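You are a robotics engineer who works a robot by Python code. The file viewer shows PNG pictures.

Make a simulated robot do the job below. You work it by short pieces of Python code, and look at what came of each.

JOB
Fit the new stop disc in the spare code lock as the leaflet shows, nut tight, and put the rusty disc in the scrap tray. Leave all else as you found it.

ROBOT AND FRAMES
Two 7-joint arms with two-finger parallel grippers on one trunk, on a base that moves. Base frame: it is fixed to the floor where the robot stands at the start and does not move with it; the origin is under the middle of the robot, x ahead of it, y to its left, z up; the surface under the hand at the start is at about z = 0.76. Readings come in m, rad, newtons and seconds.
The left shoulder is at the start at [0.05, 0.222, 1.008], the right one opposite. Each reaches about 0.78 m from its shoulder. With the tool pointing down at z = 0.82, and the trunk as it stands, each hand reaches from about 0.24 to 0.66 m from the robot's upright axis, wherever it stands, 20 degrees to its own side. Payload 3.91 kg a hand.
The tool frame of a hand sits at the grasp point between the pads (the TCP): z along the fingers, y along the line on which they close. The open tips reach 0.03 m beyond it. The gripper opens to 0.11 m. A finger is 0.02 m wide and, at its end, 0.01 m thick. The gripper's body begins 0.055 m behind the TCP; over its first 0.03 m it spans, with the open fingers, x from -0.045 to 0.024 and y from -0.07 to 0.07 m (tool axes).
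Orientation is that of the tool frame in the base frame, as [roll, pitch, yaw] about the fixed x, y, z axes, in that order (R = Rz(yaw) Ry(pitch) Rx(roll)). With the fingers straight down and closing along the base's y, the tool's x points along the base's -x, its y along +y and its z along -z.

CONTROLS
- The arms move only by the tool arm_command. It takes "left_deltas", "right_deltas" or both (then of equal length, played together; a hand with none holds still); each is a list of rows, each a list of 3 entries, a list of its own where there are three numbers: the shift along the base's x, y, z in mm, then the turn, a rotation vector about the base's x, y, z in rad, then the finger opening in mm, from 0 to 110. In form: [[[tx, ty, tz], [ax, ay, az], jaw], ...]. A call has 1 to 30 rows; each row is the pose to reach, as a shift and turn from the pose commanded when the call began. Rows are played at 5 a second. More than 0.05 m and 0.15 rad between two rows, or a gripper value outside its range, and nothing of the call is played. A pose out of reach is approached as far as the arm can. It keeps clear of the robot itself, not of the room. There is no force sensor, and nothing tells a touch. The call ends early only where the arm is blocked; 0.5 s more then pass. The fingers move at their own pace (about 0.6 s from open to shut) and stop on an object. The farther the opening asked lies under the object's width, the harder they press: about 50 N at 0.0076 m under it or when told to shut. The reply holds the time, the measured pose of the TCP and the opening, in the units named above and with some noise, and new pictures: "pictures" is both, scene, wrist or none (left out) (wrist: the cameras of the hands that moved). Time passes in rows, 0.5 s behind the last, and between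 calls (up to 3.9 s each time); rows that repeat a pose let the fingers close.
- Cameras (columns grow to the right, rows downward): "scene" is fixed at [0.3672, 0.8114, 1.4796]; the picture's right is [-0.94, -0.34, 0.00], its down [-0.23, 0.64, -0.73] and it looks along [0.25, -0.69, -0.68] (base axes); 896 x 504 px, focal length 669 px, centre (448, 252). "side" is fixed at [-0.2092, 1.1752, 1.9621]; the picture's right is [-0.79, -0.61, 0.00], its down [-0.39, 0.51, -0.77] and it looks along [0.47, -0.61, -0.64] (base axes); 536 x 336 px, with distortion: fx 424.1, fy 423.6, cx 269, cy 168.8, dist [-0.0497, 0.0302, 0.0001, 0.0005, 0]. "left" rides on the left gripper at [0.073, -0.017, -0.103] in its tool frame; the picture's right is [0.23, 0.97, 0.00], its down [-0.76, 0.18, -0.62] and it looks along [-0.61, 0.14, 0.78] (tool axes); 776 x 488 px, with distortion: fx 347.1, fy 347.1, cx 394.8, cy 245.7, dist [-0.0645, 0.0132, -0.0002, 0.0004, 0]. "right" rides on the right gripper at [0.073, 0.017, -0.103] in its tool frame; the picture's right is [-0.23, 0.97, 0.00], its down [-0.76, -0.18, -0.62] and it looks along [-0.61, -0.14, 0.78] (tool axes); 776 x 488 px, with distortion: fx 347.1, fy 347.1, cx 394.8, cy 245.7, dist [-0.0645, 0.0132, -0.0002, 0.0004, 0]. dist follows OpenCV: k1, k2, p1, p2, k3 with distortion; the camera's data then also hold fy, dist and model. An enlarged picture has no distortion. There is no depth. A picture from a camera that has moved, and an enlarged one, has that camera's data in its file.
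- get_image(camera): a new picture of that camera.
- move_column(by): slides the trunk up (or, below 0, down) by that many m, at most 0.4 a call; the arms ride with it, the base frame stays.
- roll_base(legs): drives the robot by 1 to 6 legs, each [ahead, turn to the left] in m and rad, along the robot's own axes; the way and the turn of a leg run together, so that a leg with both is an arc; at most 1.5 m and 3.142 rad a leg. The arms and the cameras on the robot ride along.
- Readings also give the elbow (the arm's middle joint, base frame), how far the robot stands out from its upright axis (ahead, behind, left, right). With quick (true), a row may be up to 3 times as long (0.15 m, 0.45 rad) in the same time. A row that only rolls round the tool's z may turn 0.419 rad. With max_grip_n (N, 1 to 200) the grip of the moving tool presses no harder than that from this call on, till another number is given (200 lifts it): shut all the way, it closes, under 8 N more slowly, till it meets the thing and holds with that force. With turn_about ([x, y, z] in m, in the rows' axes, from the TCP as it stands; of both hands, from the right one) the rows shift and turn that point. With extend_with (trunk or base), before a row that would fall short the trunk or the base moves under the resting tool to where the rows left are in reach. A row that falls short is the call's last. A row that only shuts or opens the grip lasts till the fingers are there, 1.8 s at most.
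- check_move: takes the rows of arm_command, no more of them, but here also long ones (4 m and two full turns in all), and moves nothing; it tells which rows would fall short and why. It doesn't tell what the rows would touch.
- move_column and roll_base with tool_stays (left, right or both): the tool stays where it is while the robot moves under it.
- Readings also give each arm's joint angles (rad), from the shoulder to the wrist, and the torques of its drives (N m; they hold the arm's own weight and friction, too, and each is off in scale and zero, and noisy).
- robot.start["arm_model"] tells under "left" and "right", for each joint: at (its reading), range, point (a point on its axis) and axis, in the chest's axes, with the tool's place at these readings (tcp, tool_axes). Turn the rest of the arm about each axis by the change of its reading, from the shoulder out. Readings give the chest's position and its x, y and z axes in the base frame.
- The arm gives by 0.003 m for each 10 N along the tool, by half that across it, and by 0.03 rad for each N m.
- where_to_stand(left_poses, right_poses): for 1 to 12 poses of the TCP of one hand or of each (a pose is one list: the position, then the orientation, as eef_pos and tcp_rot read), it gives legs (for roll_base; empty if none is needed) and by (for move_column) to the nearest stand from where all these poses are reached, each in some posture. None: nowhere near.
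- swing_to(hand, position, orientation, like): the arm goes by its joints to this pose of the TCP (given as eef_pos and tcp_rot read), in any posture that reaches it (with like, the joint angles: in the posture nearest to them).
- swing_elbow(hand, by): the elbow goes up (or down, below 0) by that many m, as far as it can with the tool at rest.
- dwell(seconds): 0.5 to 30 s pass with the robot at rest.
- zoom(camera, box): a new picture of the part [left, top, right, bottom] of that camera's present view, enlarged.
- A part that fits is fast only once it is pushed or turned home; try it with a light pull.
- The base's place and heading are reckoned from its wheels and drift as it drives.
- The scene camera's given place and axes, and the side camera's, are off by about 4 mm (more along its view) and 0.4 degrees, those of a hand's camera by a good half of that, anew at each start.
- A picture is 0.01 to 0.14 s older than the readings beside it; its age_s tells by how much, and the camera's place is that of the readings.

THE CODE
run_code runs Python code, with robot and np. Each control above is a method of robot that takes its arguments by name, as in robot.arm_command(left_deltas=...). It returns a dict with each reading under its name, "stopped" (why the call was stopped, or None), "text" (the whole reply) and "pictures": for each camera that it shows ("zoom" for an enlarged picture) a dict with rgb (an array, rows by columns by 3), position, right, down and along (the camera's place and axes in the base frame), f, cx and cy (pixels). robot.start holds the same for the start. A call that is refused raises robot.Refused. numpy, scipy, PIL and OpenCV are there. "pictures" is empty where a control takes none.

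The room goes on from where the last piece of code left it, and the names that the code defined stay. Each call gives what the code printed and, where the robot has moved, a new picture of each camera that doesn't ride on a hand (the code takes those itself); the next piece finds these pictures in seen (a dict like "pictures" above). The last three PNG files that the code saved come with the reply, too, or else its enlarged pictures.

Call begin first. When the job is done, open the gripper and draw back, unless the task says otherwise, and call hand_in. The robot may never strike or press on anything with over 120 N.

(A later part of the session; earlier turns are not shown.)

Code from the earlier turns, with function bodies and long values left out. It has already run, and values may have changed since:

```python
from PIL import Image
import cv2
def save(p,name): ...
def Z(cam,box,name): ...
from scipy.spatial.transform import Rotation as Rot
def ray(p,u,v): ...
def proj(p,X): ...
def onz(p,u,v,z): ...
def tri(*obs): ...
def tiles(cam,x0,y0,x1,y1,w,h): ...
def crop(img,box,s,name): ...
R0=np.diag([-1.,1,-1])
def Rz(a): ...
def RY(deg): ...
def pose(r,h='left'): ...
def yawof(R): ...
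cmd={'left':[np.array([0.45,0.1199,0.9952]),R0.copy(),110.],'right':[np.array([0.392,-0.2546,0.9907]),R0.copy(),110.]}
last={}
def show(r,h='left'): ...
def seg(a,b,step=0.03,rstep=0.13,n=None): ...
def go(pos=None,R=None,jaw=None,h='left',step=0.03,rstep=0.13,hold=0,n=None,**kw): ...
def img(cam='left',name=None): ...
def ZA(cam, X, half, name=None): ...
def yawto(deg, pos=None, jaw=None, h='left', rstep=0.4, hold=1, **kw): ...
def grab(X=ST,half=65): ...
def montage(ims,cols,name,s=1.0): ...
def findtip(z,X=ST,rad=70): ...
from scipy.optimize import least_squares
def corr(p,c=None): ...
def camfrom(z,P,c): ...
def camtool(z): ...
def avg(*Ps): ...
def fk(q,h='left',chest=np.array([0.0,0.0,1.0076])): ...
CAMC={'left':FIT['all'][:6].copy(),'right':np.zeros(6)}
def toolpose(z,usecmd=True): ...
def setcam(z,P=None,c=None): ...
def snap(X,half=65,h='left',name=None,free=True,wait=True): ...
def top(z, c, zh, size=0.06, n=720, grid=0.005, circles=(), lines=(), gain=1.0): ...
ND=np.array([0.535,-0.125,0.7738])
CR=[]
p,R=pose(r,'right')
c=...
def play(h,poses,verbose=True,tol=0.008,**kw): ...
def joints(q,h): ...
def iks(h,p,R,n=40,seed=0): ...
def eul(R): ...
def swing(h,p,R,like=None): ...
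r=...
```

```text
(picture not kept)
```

```python
go([0.535,-0.125,0.90],h='right',verbose=False); go([0.535,-0.125,0.84],h='right',hold=1)
CR2=[]
for y in [0,-90,-180,-270]:
    r=yawto(y,h='right'); CR2.append(snap(ND,65,'right'))
r=yawto(-90,h='right'); show(r,'right')
montage(CR2,2,'a.png'); print(CR2[0]['rgb'].shape)
```

```text
right t 64.8 pos [ 0.5353 -0.1234  0.8383] yaw -0.1 err mm [ 0.3  1.6 -1.7] rot err deg [ 0.15  0.11 -0.15] gap 110.1 stopped None
   q [ 1.77  0.4  -1.84  1.26 -1.34  1.45 -2.31] tau [17.69 -0.08  5.84 -2.   -0.05 -0.04 -0.08]
right t 73.8 pos [ 0.5348 -0.1242  0.8387] yaw -89.6 err mm [-0.2  0.8 -1.3] rot err deg [-0.23  0.09  0.41] gap 110.1 stopped None
   q [ 1.78  0.4  -1.86  1.27 -1.32  1.44 -0.75] tau [17.7   0.54  6.36 -1.74  0.    0.05  0.  ]
(487, 776, 3)
at 74 s; pictures: scene, side, a.png
```

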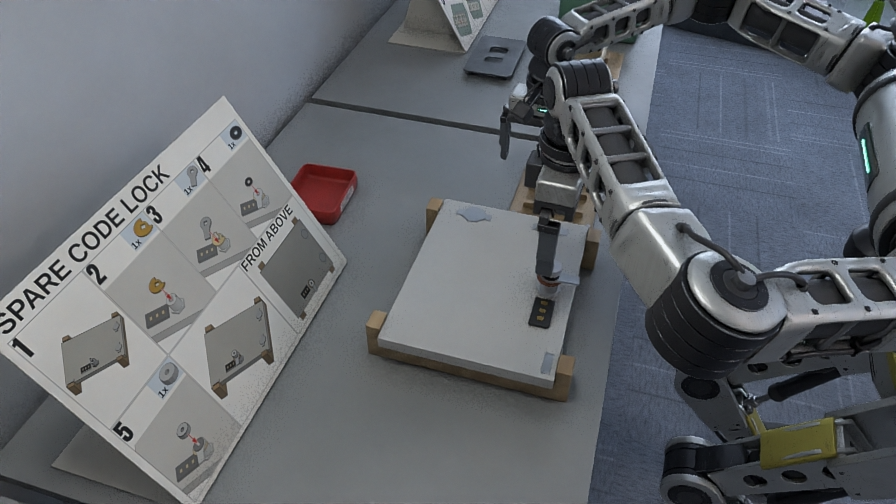

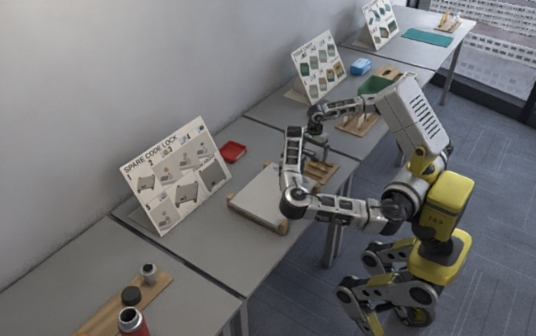

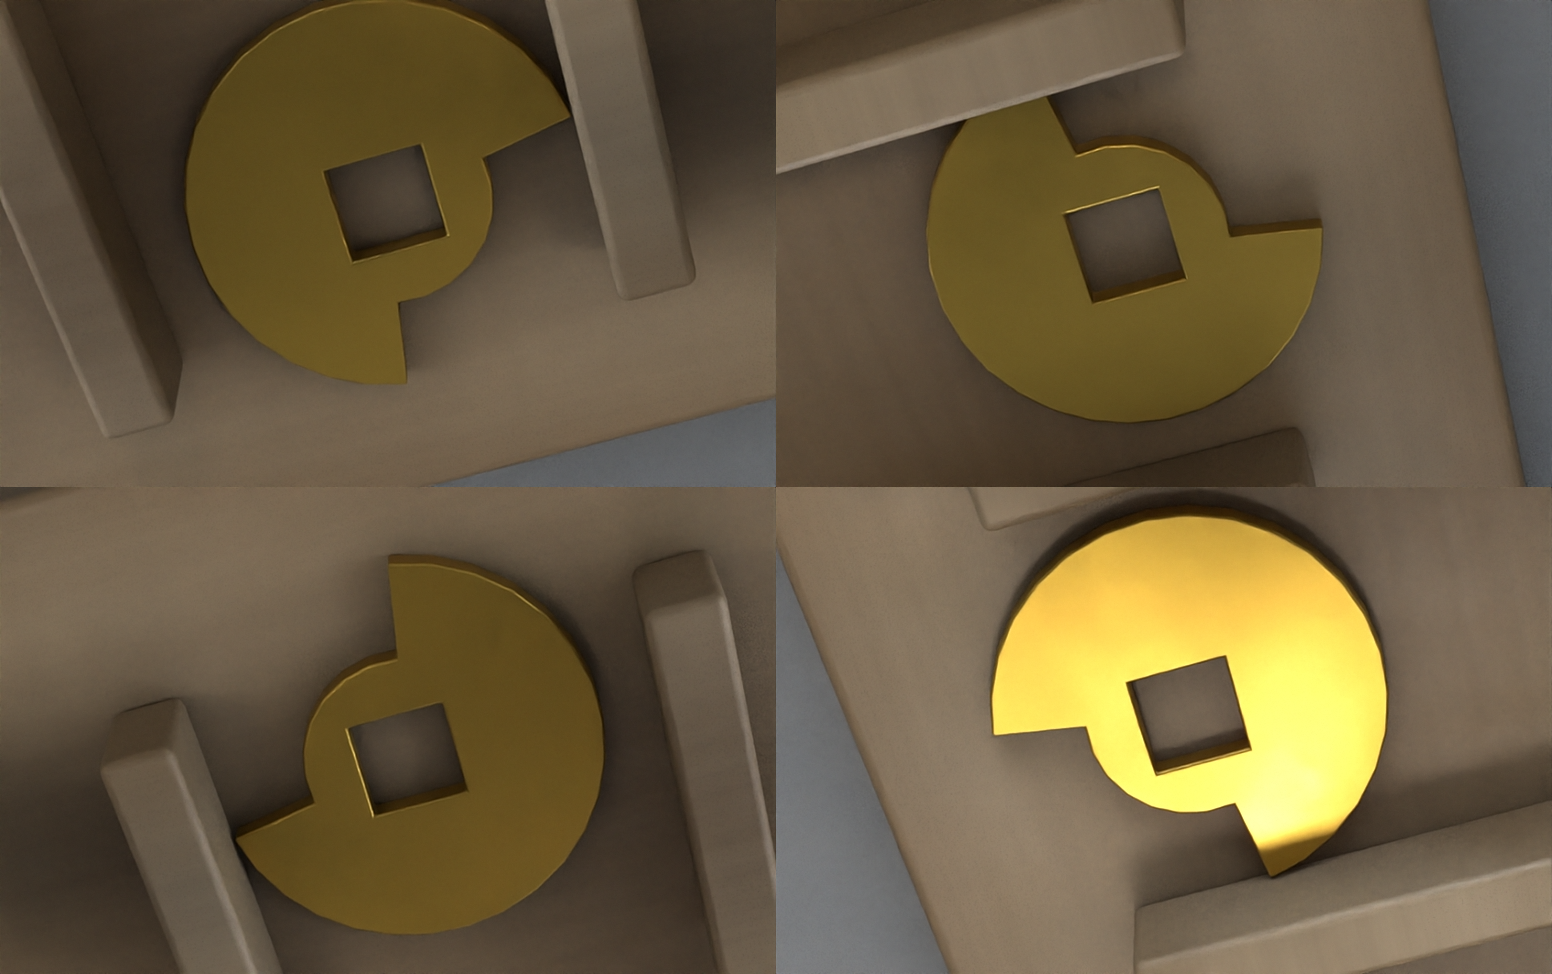

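```python
def off(pts,k): return [None if p is None else (p[0]-776*(k%2),p[1]-487*(k//2)) for p in pts]
O1=[[(326,200),(398,183),(409,246),(338,265),(366,353),(367,294),(442,191),(506,164)],
[(1077,293),(1060,197),(1146,169),(1161,266),(1281,211),(1200,219),(1077,135),(1049,48)],
[(461,782),(386,807),(353,720),(429,694),(366,563),(385,655),(335,794),(275,829)],
[(1202,669),(1226,731),(1159,748),(1134,686),(1042,722),(1109,716),(1219,768),(1251,819)]]
O2=[[(324,170),(422,145),(448,235),(353,262),(406,383),(399,302),(483,158),(570,118)],
[(1092,303),(1063,214),(1159,187),(1186,278),(1322,228),(1230,236),(1076,155),None],
[(467,790),(374,816),(347,729),(443,703),(389,563),(397,658),(314,803),(237,838)],
[(1226,656),(1251,749),(1156,775),(1126,682),(994,735),(1086,727),(1236,803),(1272,877)]]
OB=[(z,off(o,k)) for ZZ,OO in ((CR,O1),(CR2,O2)) for k,(z,o) in enumerate(zip(ZZ,OO))]
def res(x):
    P=np.c_[x[7:].reshape(-1,2),np.full(8,x[6])]; out=[]
    for z,o in OB:
        q=proj(setcam(z,c=x[:6]),P)
        for a,b in zip(q,o):
            if b is not None: out+=list((a-b)/6.)
    return np.array(out+list(x[:3]/0.002)+list(x[3:6]/np.radians(0.25)))
x0=np.r_[np.zeros(6),0.7738,np.array([onz(OB[0][0],*p,0.7738)[:2] for p in OB[0][1]]).ravel()]
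s=least_squares(res,x0,x_scale=1e-3); e=res(s.x)[:-6]*6
CAMC['right']=s.x[:6].copy(); P=s.x[7:].reshape(-1,2); c=P[:4].mean(0)
print('rms',np.sqrt((e**2).mean()),s.x[:3]*1000,np.degrees(s.x[3:6]),'z',s.x[6],'centre',c)
for p in P: d=(p-c)*1000; print(d,'r %.2f ang %.1f'%(np.hypot(*d),np.degrees(np.arctan2(d[1],d[0]))))
ND=np.r_[c,s.x[6]]
z=snap(ND,110,'right')
montage([top(z,ND,ND[2],0.09,circles=[(ND,0.018)],gain=1.4),top(setcam(CR2[2]),ND,0.783,0.09,gain=1.4)],2,'a.png')
```

```text
rms 2.8694053112379185 [ 1.329  -0.1111  0.0762] [-0.2394  0.2848 -0.0017] z 0.7698657555878271 centre [ 0.5325 -0.1255]
[-4.2446 -4.6846] r 6.32 ang -132.2
[-4.6614  4.2837] r 6.33 ang 137.4
[4.1998 4.7089] r 6.31 ang 48.3
[ 4.7062 -4.3081] r 6.38 ang -42.5
[17.6421 -2.3117] r 17.79 ang -7.5
[ 9.3575 -1.123 ] r 9.42 ang -6.8
[-2.226   9.2809] r 9.54 ang 103.5
[-3.9722 17.2356] r 17.69 ang 103.0
at 74 s; pictures: scene, side, a.png
```

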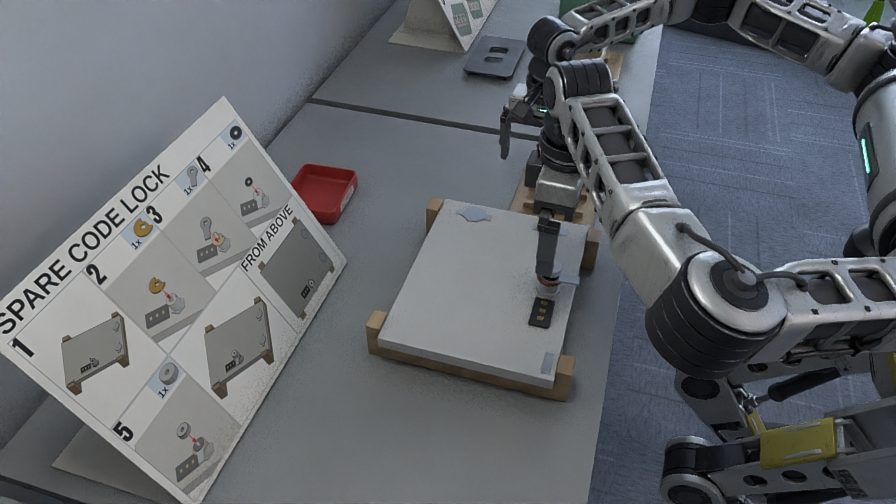

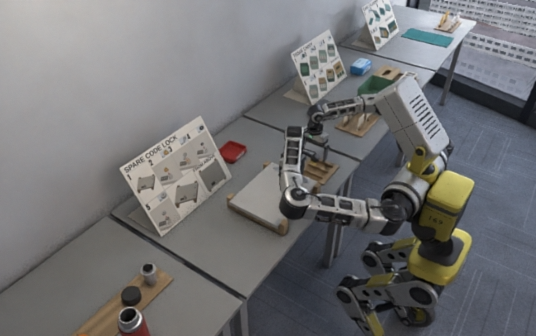

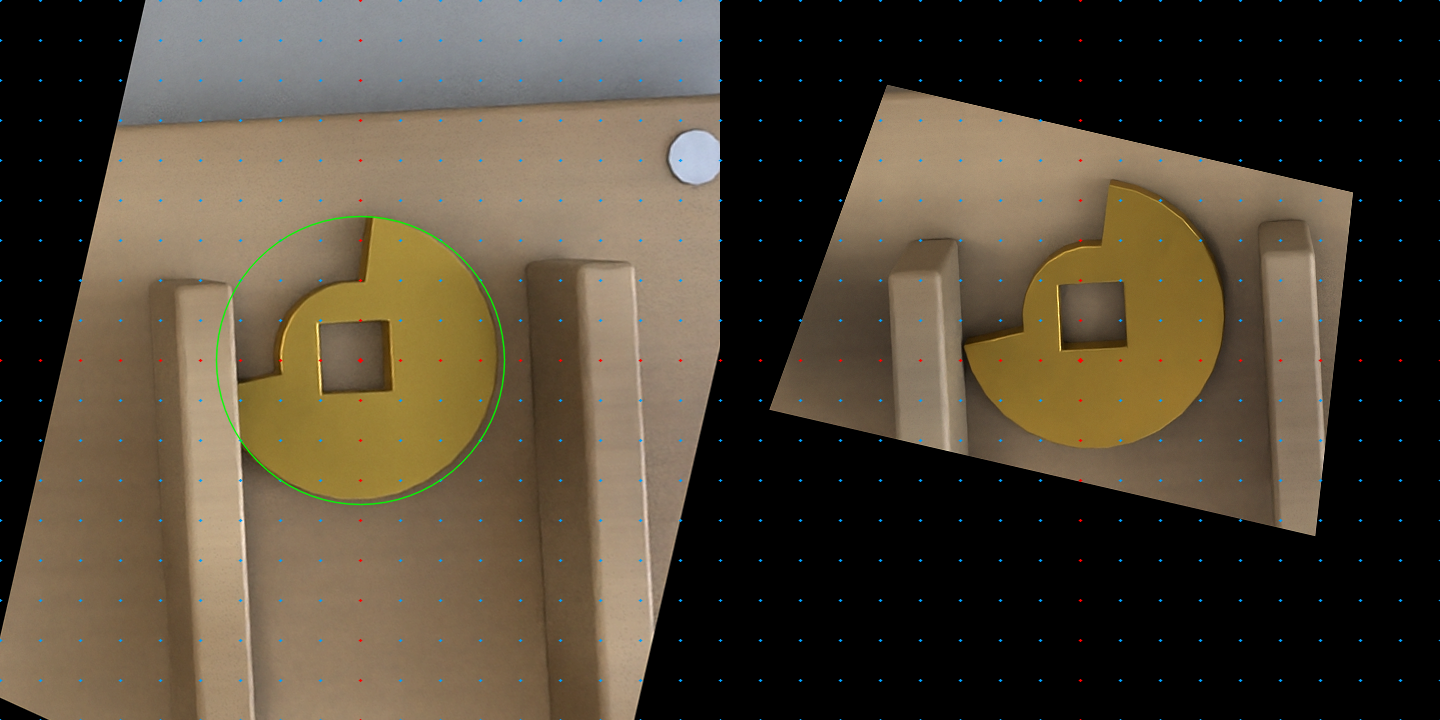

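```python
def tooldirs(y): 
    R=RY(y); return R[:,0],R[:,1]
tx,ty=tooldirs(-100)
G=ND-0.004*tx
yawto(-100,h='right',jaw=44)
go([G[0],G[1],0.83],h='right',hold=1)
z=snap(ND,100,'right')
def overlay(z,pts,closed=True,col=(0,255,0),im=None):
    im=np.ascontiguousarray(np.array(z['rgb'])) if im is None else im
    q=(proj(z,pts)*16).astype(np.int32); cv2.polylines(im,[q],closed,col,1,cv2.LINE_AA,4); return im
def fingers(z,im=None,dz=0):
    p,R=z['P']; g=z['gap']/2
    for s in (1,-1):
        pts=np.array([[0.01,s*g,0.03+dz],[-0.01,s*g,0.03+dz],[-0.01,s*(g+0.01),0.03+dz],[0.01,s*(g+0.01),0.03+dz]])@R.T+p
        im=overlay(z,pts,im=im,col=(0,255,0) if dz==0 else (255,0,255))
    return im
im=fingers(z); im=fingers(z,im,z['P'][0][2]-0.03-0.768)
Image.fromarray(im).resize((1552,974),Image.LANCZOS).save('a.png')
```

```text
right t 75.7 pos [ 0.5304 -0.1282  0.8304] yaw -100.0 err mm [-1.5  1.2  0.4] rot err deg [-0.27  0.14 -0.02] gap 44.1 stopped None
   q [ 1.79  0.41 -1.91  1.3  -1.31  1.4  -0.56] tau [17.3   0.88  6.33 -1.35 -0.04  0.03 -0.07]
at 76 s; pictures: scene, side, a.png
```

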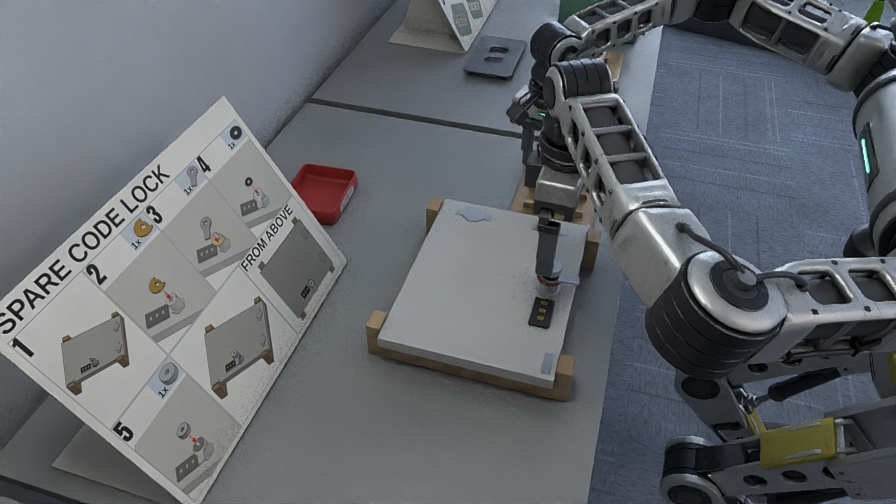

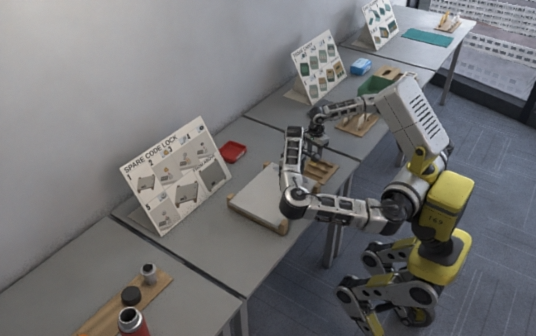

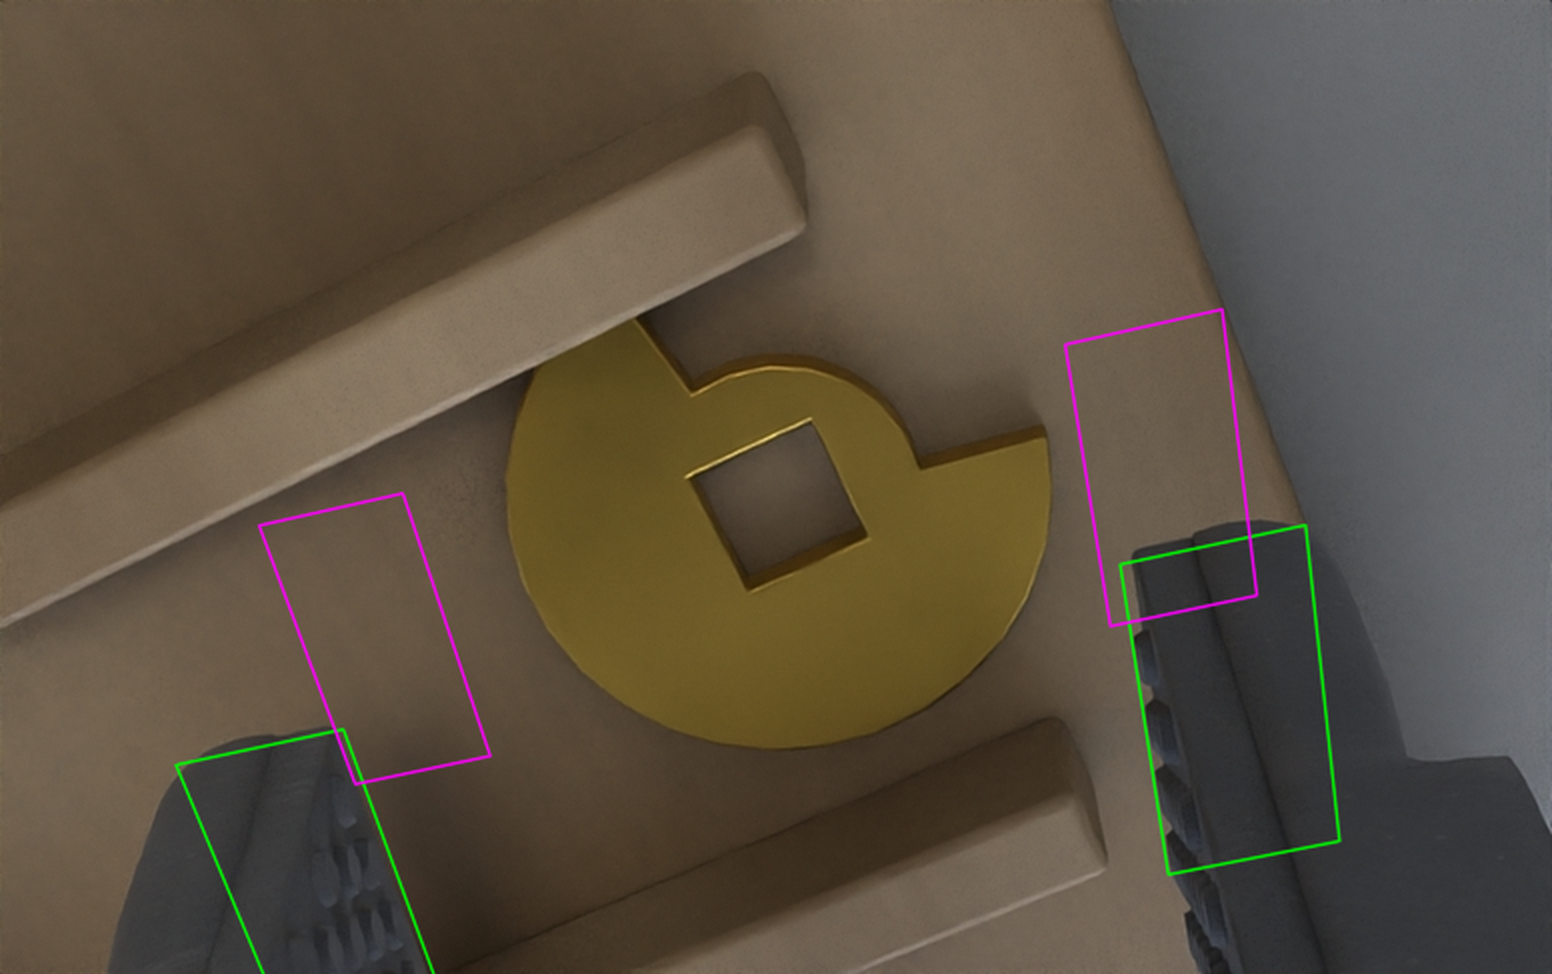

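```python
def ymask(z):
    hsv=cv2.cvtColor(np.asarray(z['rgb']),cv2.COLOR_RGB2HSV)
    return ((hsv[...,0]>15)&(hsv[...,0]<35)&(hsv[...,1]>135)).astype(np.uint8)
def full(z,uv):  # zoom pixel -> normalised camera coords
    return np.array([(uv[0]-z['cx'])/z['f'],(uv[1]-z['cy'])/z['f']])
def holec(z):
    m=ymask(z); m=cv2.morphologyEx(m,cv2.MORPH_CLOSE,np.ones((5,5),np.uint8))
    n,lab,stt,cen=cv2.connectedComponentsWithStats(1-m,connectivity=4)
    ks=[k for k in range(1,n) if 2000<stt[k,4]<30000 and stt[k,0]>0 and stt[k,1]>0 and stt[k,0]+stt[k,2]<775 and stt[k,1]+stt[k,3]<486]
    k=max(ks,key=lambda k:stt[k,4]); return cen[k]
def intool(z,uv,tz):
    o,d=ray(z,*uv); p,R=z['P']; o=R.T@(o-p); d=R.T@d; return o+d*(tz-o[2])/d[2]
G=G+0.0013*ty
go([G[0],G[1],0.808],h='right',step=0.01,hold=1)
for zz in [0.804,0.802,0.800,0.799,0.798,0.797,0.796]:
    go([G[0],G[1],zz],h='right',verbose=False); z=snap(ND,80,'right'); r=last['r']
    print(zz,z['tcp'][0],np.round(r['right_joint torques'],1),intool(z,holec(z),0.028)*1000)
    if zz<0.801 and r['right_joint torques'][0]<12.5: break
Image.fromarray(fingers(z)).save('a.png')
```

```text
right t 77.2 pos [ 0.5343 -0.1293  0.807 ] yaw -99.9 err mm [ 1.2  0.3 -1. ] rot err deg [-0.25  0.25  0.1 ] gap 44.1 stopped None
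   q [ 1.75  0.41 -1.92  1.29 -1.33  1.36 -0.57] tau [17.89 -0.77  6.03 -2.03 -0.01 -0.05 -0.04]
0.804 [ 0.533  -0.1305  0.8043] [18.2  0.2  6.3 -1.7  0.  -0.   0. ] [ 9.1595  0.2102 28.    ]
0.802 [ 0.5344 -0.1289  0.8021] [17.9 -0.5  6.2 -1.8  0.   0.  -0. ] [ 8.2563 -0.034  28.    ]
0.8 [ 0.5336 -0.129   0.8003] [18.2  0.   6.  -1.9  0.   0.  -0. ] [ 6.6569 -0.3438 28.    ]
0.799 [ 0.5331 -0.1293  0.798 ] [17.6 -0.3  6.4 -2.  -0.   0.  -0. ] [ 6.1361 -0.5008 28.    ]
0.798 [ 0.5331 -0.1292  0.798 ] [17.9 -0.1  6.2 -1.5  0.1  0.  -0. ] [ 6.1298 -0.4739 28.    ]
0.797 [ 0.5333 -0.1295  0.7992] [17.3 -0.3  5.5 -1.6  0.1  0.1 -0. ] [ 5.7999 -0.6097 28.    ]
0.796 [ 0.5333 -0.1296  0.7992] [15.9 -0.3  5.2 -1.3  0.  -0.2 -0. ] [ 5.7969 -0.6087 28.    ]
at 84 s; pictures: scene, side, a.png
```

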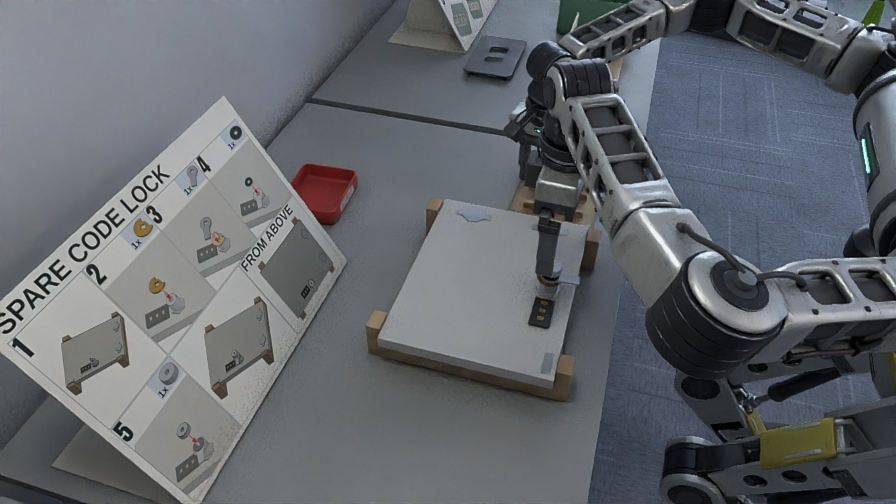

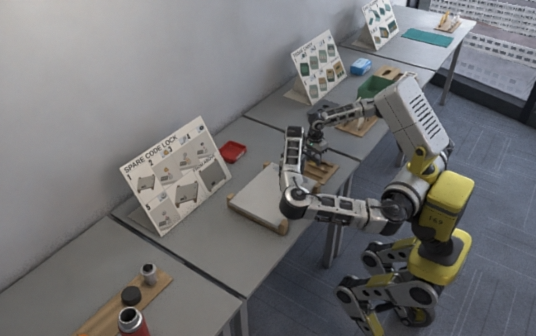

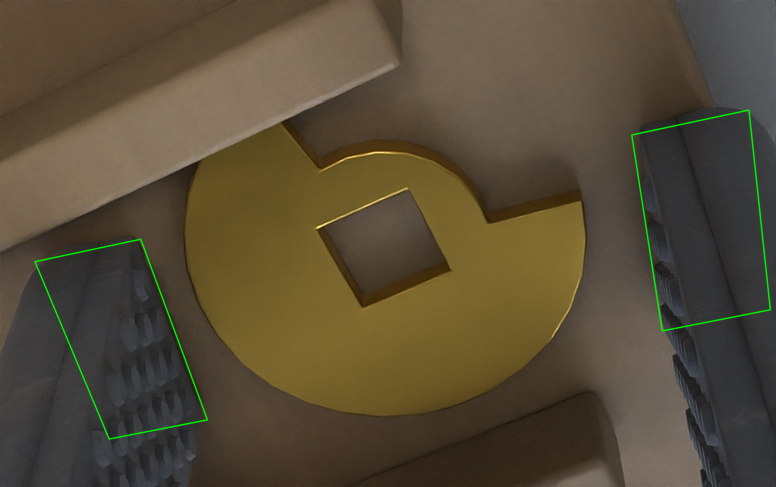

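```python
go([G[0],G[1],0.800],h='right',verbose=False)
G=G+0.003*tx
go([G[0],G[1],0.800],h='right',verbose=False)
go([G[0],G[1],0.797],h='right',hold=1,verbose=False)
go([G[0],G[1],0.7978],h='right',verbose=False)
r=go(jaw=0,h='right',hold=3,max_grip_n=20)
z1=snap(ND,80,'right'); print(intool(z1,holec(z1),0.028)*1000)
r=go([G[0],G[1],0.825],h='right',step=0.005,hold=1)
z2=snap(ND+[0,0,0.027],80,'right'); print(intool(z2,holec(z2),0.028)*1000)
montage([z1,z2],2,'a.png')
```

```text
right t 87.6 pos [ 0.5341 -0.126   0.7976] yaw -99.8 err mm [ 0.4  0.7 -0.2] rot err deg [-0.12 -0.01  0.16] gap 34.9 stopped None
   q [ 1.73  0.4  -1.92  1.28 -1.34  1.35 -0.57] tau [16.44 -0.27  5.77 -1.57 -0.03 -0.04 -0.02]
[ 1.819   0.1806 28.    ]
right t 89.6 pos [ 0.5344 -0.1264  0.8254] yaw -99.8 err mm [0.7 0.3 0.4] rot err deg [-0.12 -0.01  0.16] gap 34.9 stopped None
   q [ 1.77  0.4  -1.9   1.28 -1.32  1.4  -0.57] tau [18.06 -0.63  6.18 -2.33  0.06  0.07  0.  ]
[ 1.8013  0.1486 28.    ]
at 90 s; pictures: scene, side, a.png
```

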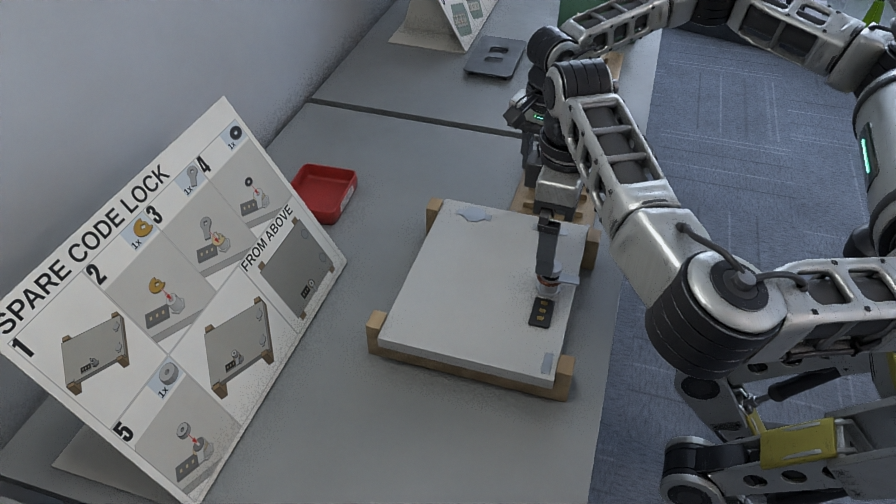

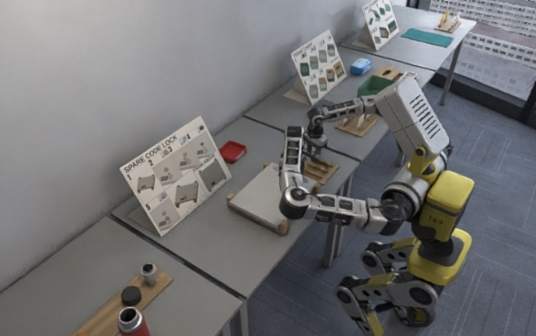

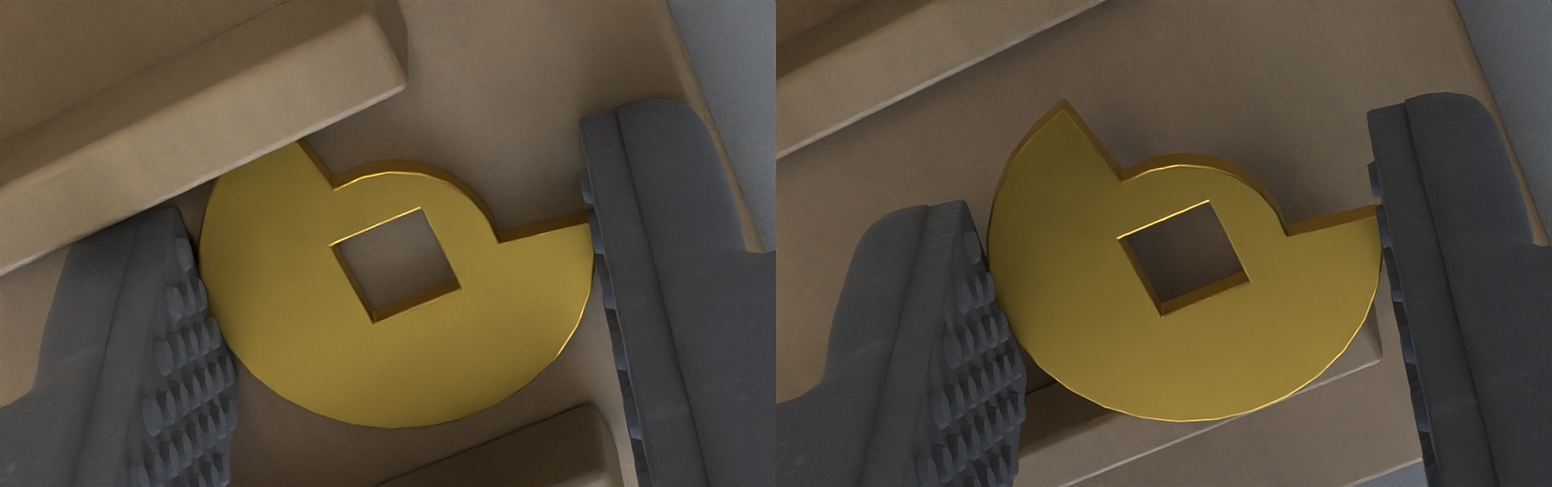

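```python
go([0.43,0.32,0.97],h='left')
go([G[0],G[1],0.89],h='right',verbose=False)
yawto(-190,h='right',rstep=0.3)
go([0.50,0.095,0.89],h='right',step=0.025)
go([0.50,0.095,0.852],h='right',step=0.01,hold=1)
z=snap([0.5,0.095,0.82],0,'right','a.png')
```

```text
left t 91.8 pos [0.4314 0.3221 0.972 ] yaw 0.3 err mm [1.4 2.1 2. ] rot err deg [-0.26 -0.23  0.32] gap 109.7 stopped None
   q [ 1.87  1.06 -1.47  1.68 -1.38  1.91 -2.48] tau [ 8.91 -2.73  5.43 -0.76  0.    0.09  0.12]
right t 96.9 pos [0.4993 0.0957 0.8878] yaw 170.0 err mm [-0.7  0.7 -2.2] rot err deg [-0.14  0.08 -0.03] gap 34.9 stopped None
   q [ 1.88 -0.25 -1.92  0.79 -1.06  1.5   1.14] tau [17.88  2.97  4.17 -3.2  -0.09 -0.07  0.03]
right t 98.0 pos [0.5007 0.0946 0.8532] yaw 170.0 err mm [ 0.7 -0.4  1.2] rot err deg [-0.14  0.08 -0.03] gap 34.9 stopped None
   q [ 1.82 -0.24 -1.95  0.83 -1.09  1.43  1.16] tau [17.35  2.39  4.08 -3.13 -0.05 -0.07 -0.06]
at 99 s; pictures: scene, side, a.png
```

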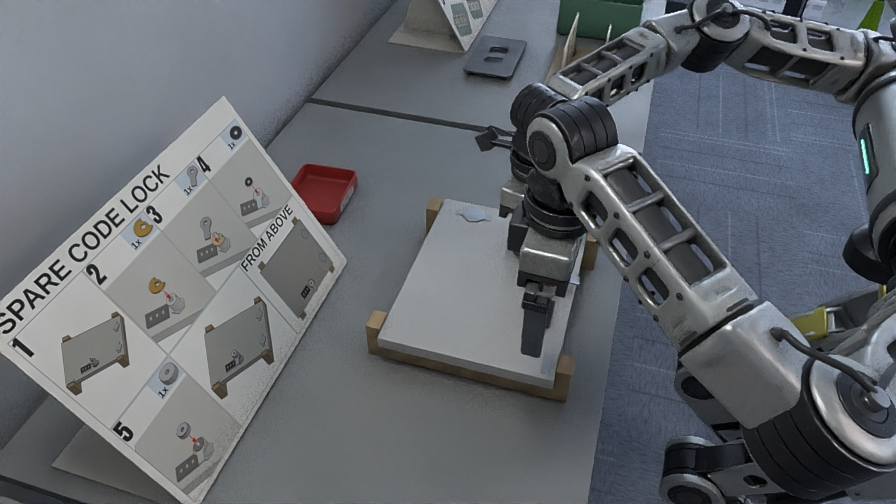

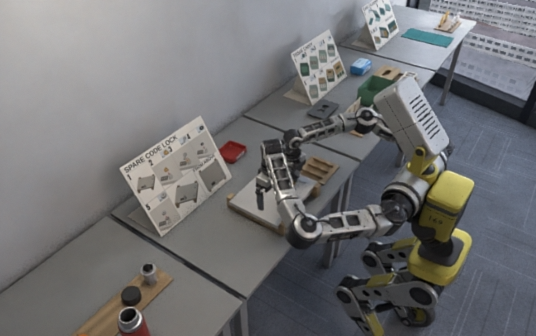

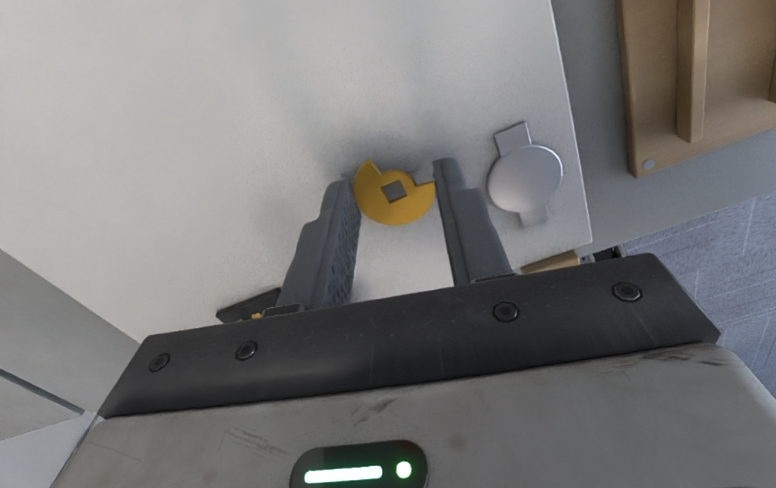

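```python
def tau(r,h): return np.array(r[h+'_joint torques'])
def jacz(q,h):
    J=[];p0,_=fk(q,h)
    for i in range(7):
        d=np.array(q,float); d[i]+=1e-4; J.append((fk(d,h)[0]-p0)/1e-4)
    return np.array(J)  # 7x3
def tavg(h,n=3):
    T=[]
    for k in range(n):
        r=robot.dwell(seconds=0.5); last['r']=r; T.append(tau(r,h))
    return np.mean(T,0)
def descend(h,zs,fmax=4.0,xy=None,n=3,**kw):
    xy=cmd[h][0][:2].copy() if xy is None else xy; t0=None
    for zz in zs:
        go([xy[0],xy[1],zz],h=h,verbose=False,step=0.005,**kw); t=tavg(h,n); r=last['r']
        if t0 is None: t0=t
        J=jacz(r[h+'_joint angles'],h)[:4,2]; F=-(J@(t-t0)[:4])/(J@J)
        print('%.4f'%zz,pose(r,h)[0],'Fz %.1f'%F,np.round(t,2))
        if F>fmax: return zz,F
    return None
print(descend('right',[0.848,0.846,0.845,0.844,0.843,0.842,0.841,0.840,0.839,0.838]))
z=snap([0.5,0.095,0.814],80,'right','a.png')
```

```text
0.8480 [0.5001 0.0958 0.8475] Fz -0.0 [17.48  2.15  4.53 -3.34 -0.    0.07 -0.02]
0.8460 [0.4981 0.0962 0.8463] Fz -0.3 [17.63  2.28  4.37 -3.53 -0.03  0.01  0.  ]
0.8450 [0.499  0.0961 0.8442] Fz 0.1 [17.46  2.12  4.37 -3.42 -0.04  0.04 -0.01]
0.8440 [0.499  0.0961 0.8442] Fz 0.2 [17.37  2.04  4.57 -3.33 -0.02  0.06 -0.02]
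0.8430 [0.4996 0.096  0.8427] Fz 0.1 [17.51  2.1   4.34 -3.43 -0.01  0.03 -0.03]
0.8420 [0.499  0.0951 0.8426] Fz 0.5 [17.19  1.98  4.53 -3.38 -0.01  0.03 -0.03]
0.8410 [0.499  0.0951 0.8423] Fz 3.0 [16.22  1.91  3.86 -2.68  0.    0.12  0.  ]
0.8400 [0.499  0.0951 0.8423] Fz 6.1 [14.76  1.49  3.38 -2.48 -0.05  0.04 -0.02]
(0.84, np.float64(6.136407609023181))
at 115 s; pictures: scene, side, a.png
```

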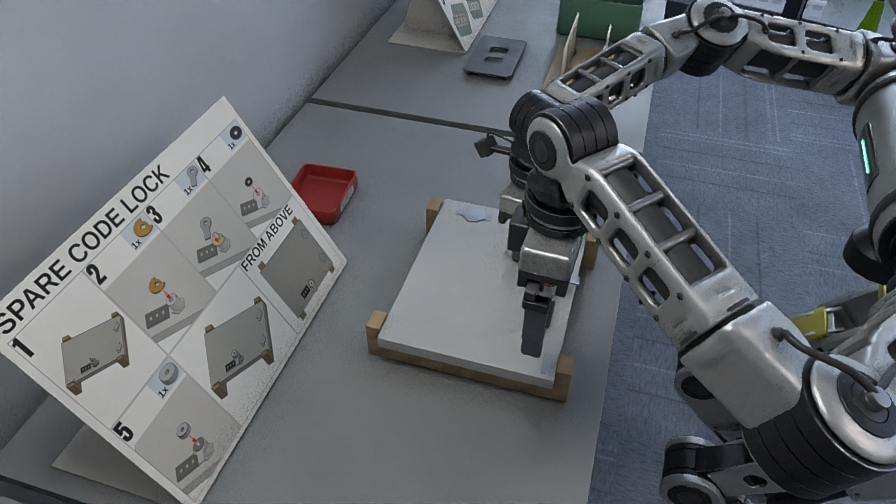

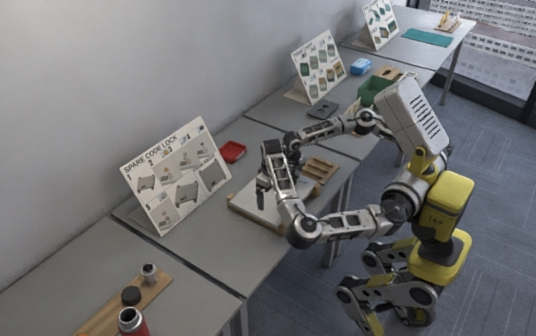

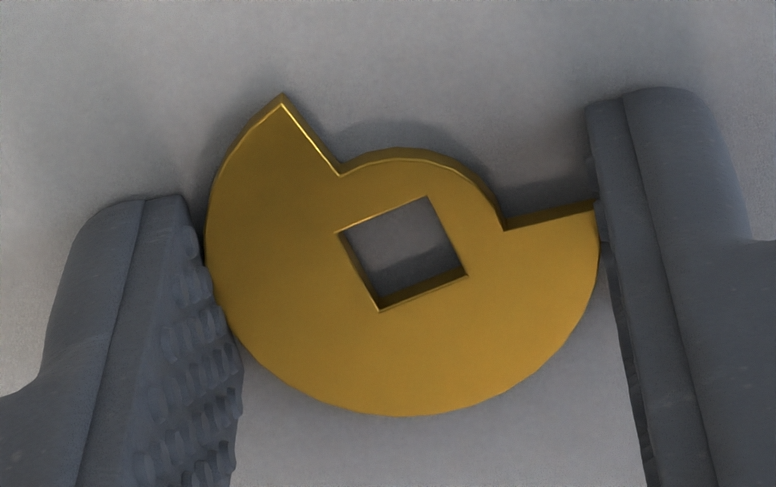

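```python
go([0.50,0.095,0.8422],h='right',verbose=False)
go(jaw=46,h='right',hold=2,verbose=False)
go([0.50,0.095,0.90],h='right',step=0.015)
z=snap([0.5,0.095,0.814],80,'right'); NDp=onz(z,*holec(z),0.8142); print(NDp)
Image.fromarray(top(z,NDp,0.8142,0.06,500)).save('a.png')
go([0.42,-0.02,0.96],h='right',jaw=0)
yawto(-215,h='right')
zt=np.array([np.cos(np.radians(55)),np.sin(np.radians(55)),0]); xt=np.array([zt[1],-zt[0],0]); ROBS=np.stack([xt,np.cross(zt,xt),zt],1)
POBS=np.array([0.364,0.054,0.885])
def check(h,poses):
    p0,Rc,_=cmd[h]
    rows=[[[float(x) for x in (p-p0)*1000],[float(x) for x in Rot.from_matrix(R@Rc.T).as_rotvec()],float(j)] for p,R,j in poses]
    print(robot.check_move(**{h+'_deltas':rows})['text'])
a=cmd['right']; b=[POBS+[0,0,0.06],ROBS,0]
check('right',seg(a,b)+seg(b,[POBS,ROBS,0]))
s=iks('right',POBS,ROBS,15)
```

```text
right t 117.4 pos [0.4997 0.0949 0.9   ] yaw 170.0 err mm [-0.3 -0.1  0. ] rot err deg [-0.09  0.02  0.03] gap 45.8 stopped None
   q [ 1.9  -0.25 -1.9   0.78 -1.06  1.52  1.14] tau [16.8   3.05  4.03 -3.28  0.02  0.08 -0.04]
[0.5012 0.096  0.8142]
right t 119.5 pos [ 0.4188 -0.0194  0.9586] yaw 170.1 err mm [-1.2  0.6 -1.4] rot err deg [ 0.05 -0.24  0.15] gap 17.9 stopped None
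   q [ 2.17  0.26 -1.87  1.57 -1.    1.47  1.37] tau [14.91  1.76  5.92 -4.02 -0.05  0.04  0.05]
every row is in reach
[ 0.48  0.53 -1.03  2.33 -0.   -0.57 -0.89] margin 0.18 elbow [ 0.1814 -0.3591  0.7774]
[-0.01  0.06 -0.56  2.33 -2.56  0.79  1.19] margin 0.18 elbow [ 0.0654 -0.2308  0.7098]
[ 0.75  0.63 -1.29  2.33  2.86  0.61  2.7 ] margin 0.00 elbow [ 0.2247 -0.3827  0.8266]
at 121 s; pictures: scene, side, a.png
```

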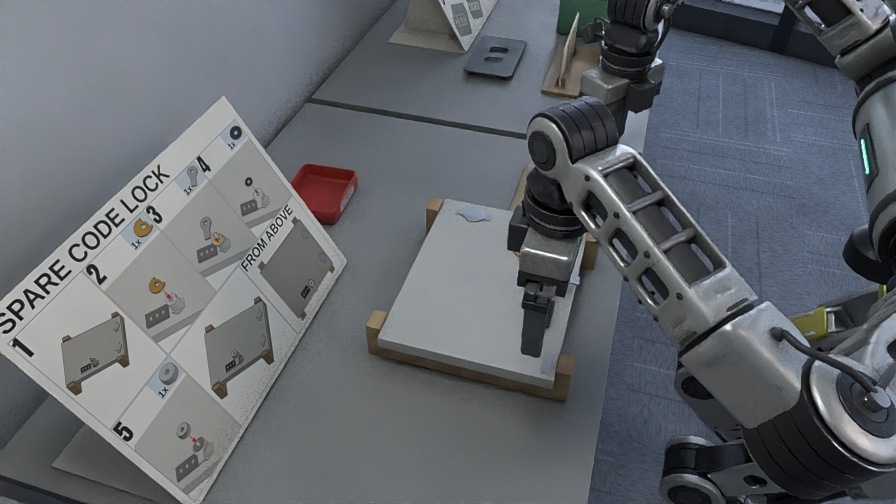

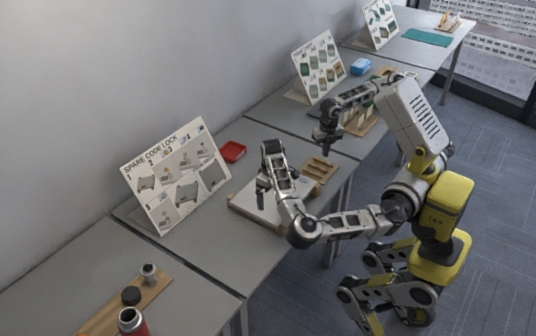

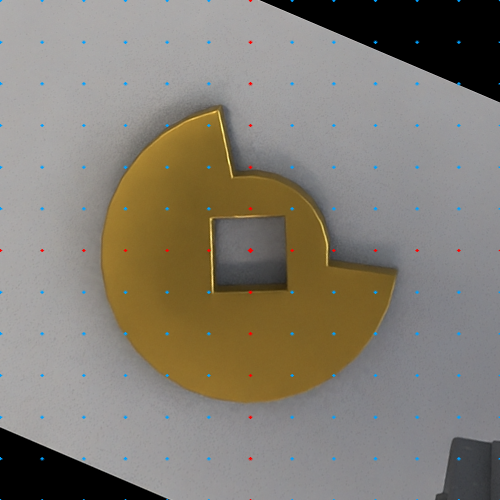

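```python
go(POBS+[0,0,0.06],ROBS,h='right',rstep=0.1)
go(POBS,h='right',step=0.015,hold=1)
print(last['r']['right_elbow'])
AX=np.array([0.4498,0.1626])
z=snap([*AX,0.845],0,'right','a.png')
def side(z,c=None,size=(0.07,0.05),ppm=16000,zc=0.845,gain=1.0,ticks=True):
    c=AX if c is None else np.array(c[:2]); d=c-z['position'][:2]; d/=np.linalg.norm(d); rt=np.array([d[1],-d[0],0])
    W,Hh=int(size[0]*ppm),int(size[1]*ppm); jj,ii=np.meshgrid(np.arange(W),np.arange(Hh))
    X=np.r_[c,zc]+((jj-W/2)/ppm)[...,None]*rt+((Hh/2-ii)/ppm)[...,None]*np.array([0,0,1.])
    Y=X.reshape(-1,3)-z['position']; dd=Y@z['along']
    u=(z['cx']+z['f']*(Y@z['right'])/dd).reshape(Hh,W).astype(np.float32); v=(z['cy']+z['f']*(Y@z['down'])/dd).reshape(Hh,W).astype(np.float32)
    o=cv2.remap(np.asarray(z['rgb']),u,v,cv2.INTER_CUBIC); o=np.ascontiguousarray(np.clip(o*gain,0,255).astype(np.uint8))
    if ticks:
        for mm in range(int((zc-size[1]/2)*1000),int((zc+size[1]/2)*1000)+1):
            y=int(round(Hh/2-(mm/1000-zc)*ppm)); L=24 if mm%5==0 else 10
            for x0,x1 in ((0,L),(W-L,W)): cv2.line(o,(x0,y),(x1,y),(255,0,0),1)
            if mm%5==0: cv2.putText(o,str(mm),(26,y+5),cv2.FONT_HERSHEY_SIMPLEX,0.5,(255,0,0),1,cv2.LINE_AA)
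        for mm in range(-int(size[0]*500),int(size[0]*500)+1):
            x=int(round(W/2+mm/1000*ppm)); cv2.line(o,(x,0),(x,(30 if mm==0 else 18) if mm%5==0 else 8),(255,0,0),1)
    return o
zo=snap([*AX,0.845],65,'right'); OBSP=zo['P']
Image.fromarray(side(zo,size=(0.08,0.06),zc=0.838,gain=1.2)).save('b.png')
```

```text
right t 124.8 pos [0.3641 0.055  0.9466] yaw 144.9 err mm [0.1 1.  1.6] rot err deg [-0.25 -0.24 -0.07] gap 0.3 stopped None
   q [ 0.48  0.36 -0.83  2.41 -2.86  0.82  1.97] tau [ 8.51 -0.96  3.03  4.81 -0.43 -0.89  0.02]
right t 125.9 pos [0.3636 0.0535 0.8849] yaw 145.0 err mm [-0.4 -0.5 -0.1] rot err deg [-0.12  0.15  0.05] gap 0.3 stopped None
   q [ 0.24  0.38 -0.8   2.33 -2.85  0.61  1.77] tau [ 7.57 -1.37  2.51  6.67 -0.21 -0.8  -0.08]
[0.1305, -0.3188, 0.7411]
at 127 s; pictures: scene, side, a.png, b.png
```

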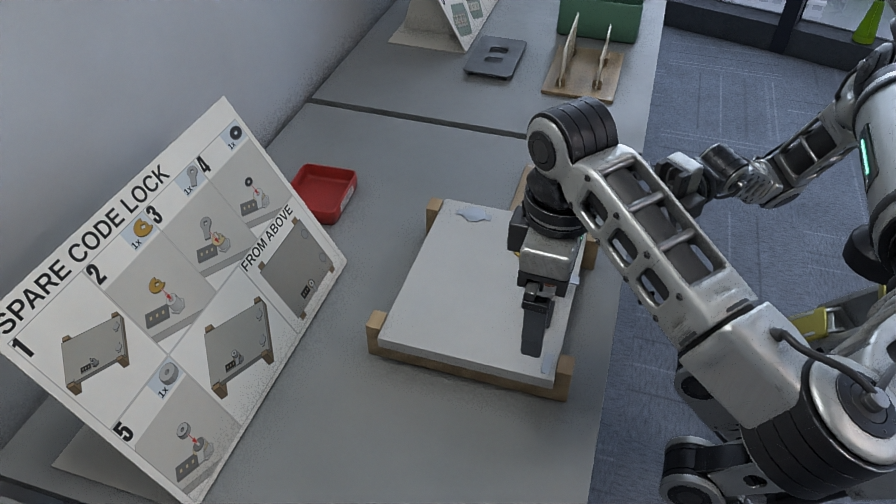

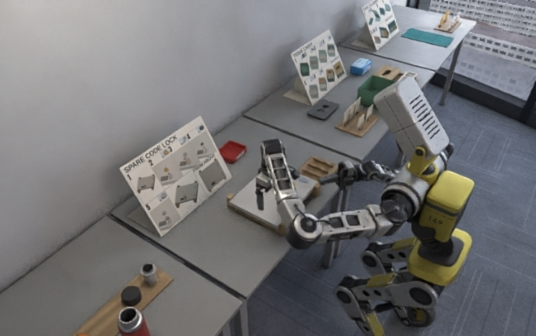

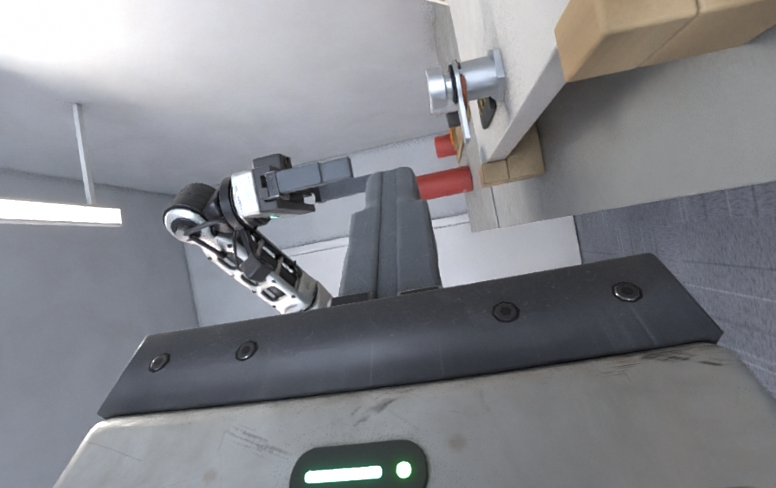

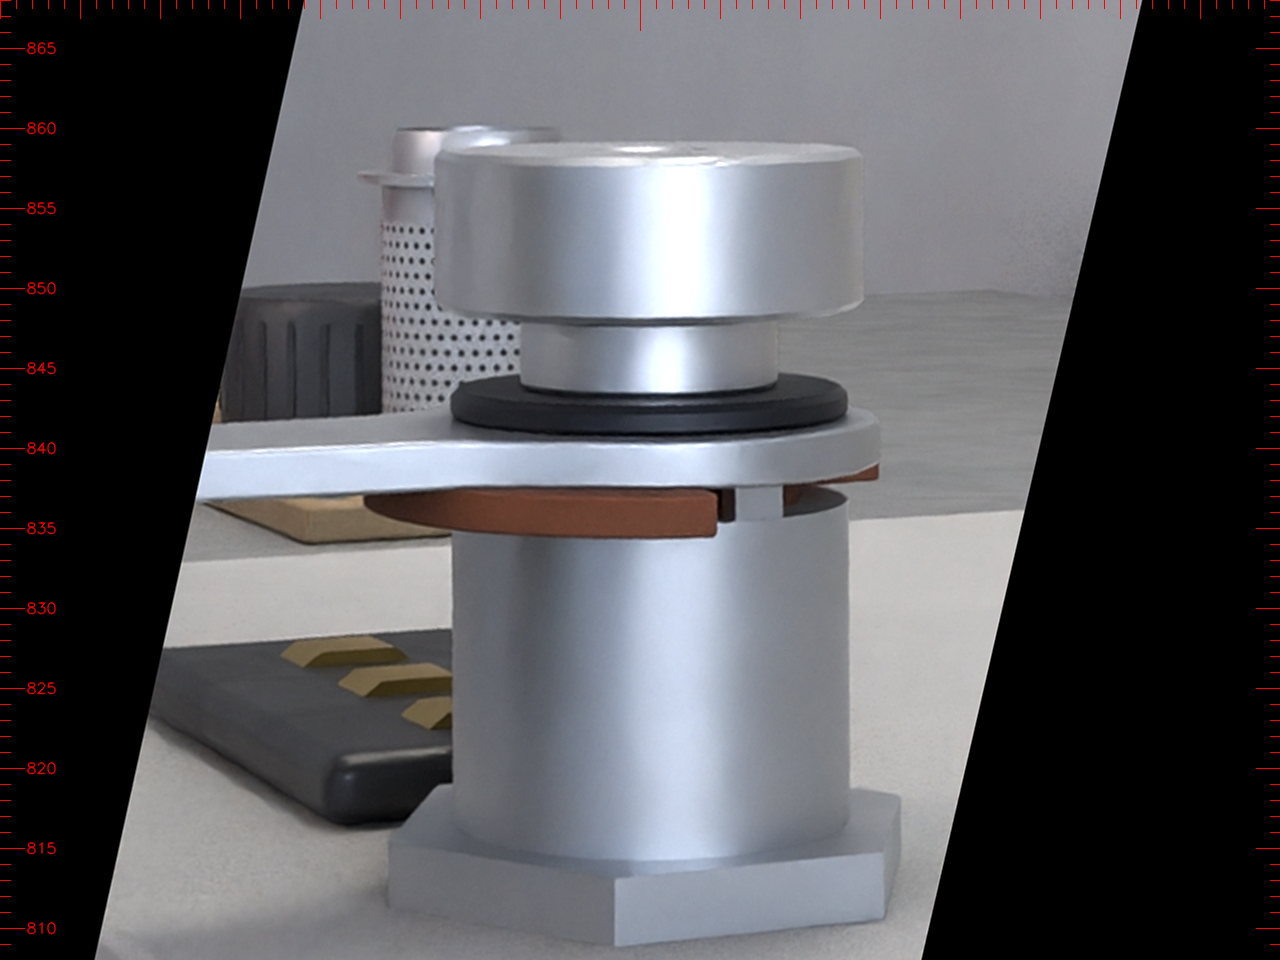

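```python
REFSIDE=zo
def obs(zc=0.848,half=75,size=(0.06,0.04),ppm=14000,name=None,c=None,gain=1.2):
    c=AX if c is None else c
    z=ZA('right',[c[0],c[1],zc],half); z['h']='right'; z=setcam(z,OBSP); last['obs']=z
    o=side(z,c=c,size=size,zc=zc,ppm=ppm,gain=gain)
    if name: Image.fromarray(o).save(name)
    return o
def hcat(ims,name):
    ims=[np.asarray(i['rgb'] if isinstance(i,dict) else i) for i in ims]; Hh=max(i.shape[0] for i in ims)
    Image.fromarray(np.hstack([np.pad(i,((0,Hh-i.shape[0]),(0,4),(0,0))) for i in ims])).save(name)
go([*AX,0.95],jaw=44,verbose=False); go([*AX,0.90],step=0.015,hold=1)
z=snap([*AX,0.858],65)
def poly(c,r,n,a0): return [(c[0]+r*np.cos(np.radians(a0+360*k/n)),c[1]+r*np.sin(np.radians(a0+360*k/n))) for k in range(n)]
hcat([top(z,AX,0.8588,0.04,600,lines=[poly(AX,0.0135,12,2.7)]),obs(0.855)],'a.png')
```

```text
left t 129.7 pos [0.4496 0.162  0.8984] yaw 0.3 err mm [-0.2 -0.6 -1.6] rot err deg [-0.09 -0.11  0.26] gap 43.5 stopped None
   q [ 1.75  0.7  -1.55  1.72 -1.42  1.68 -2.1 ] tau [11.33  0.03  5.41  0.36  0.12 -0.1   0.18]
at 130 s; pictures: scene, side, a.png
```

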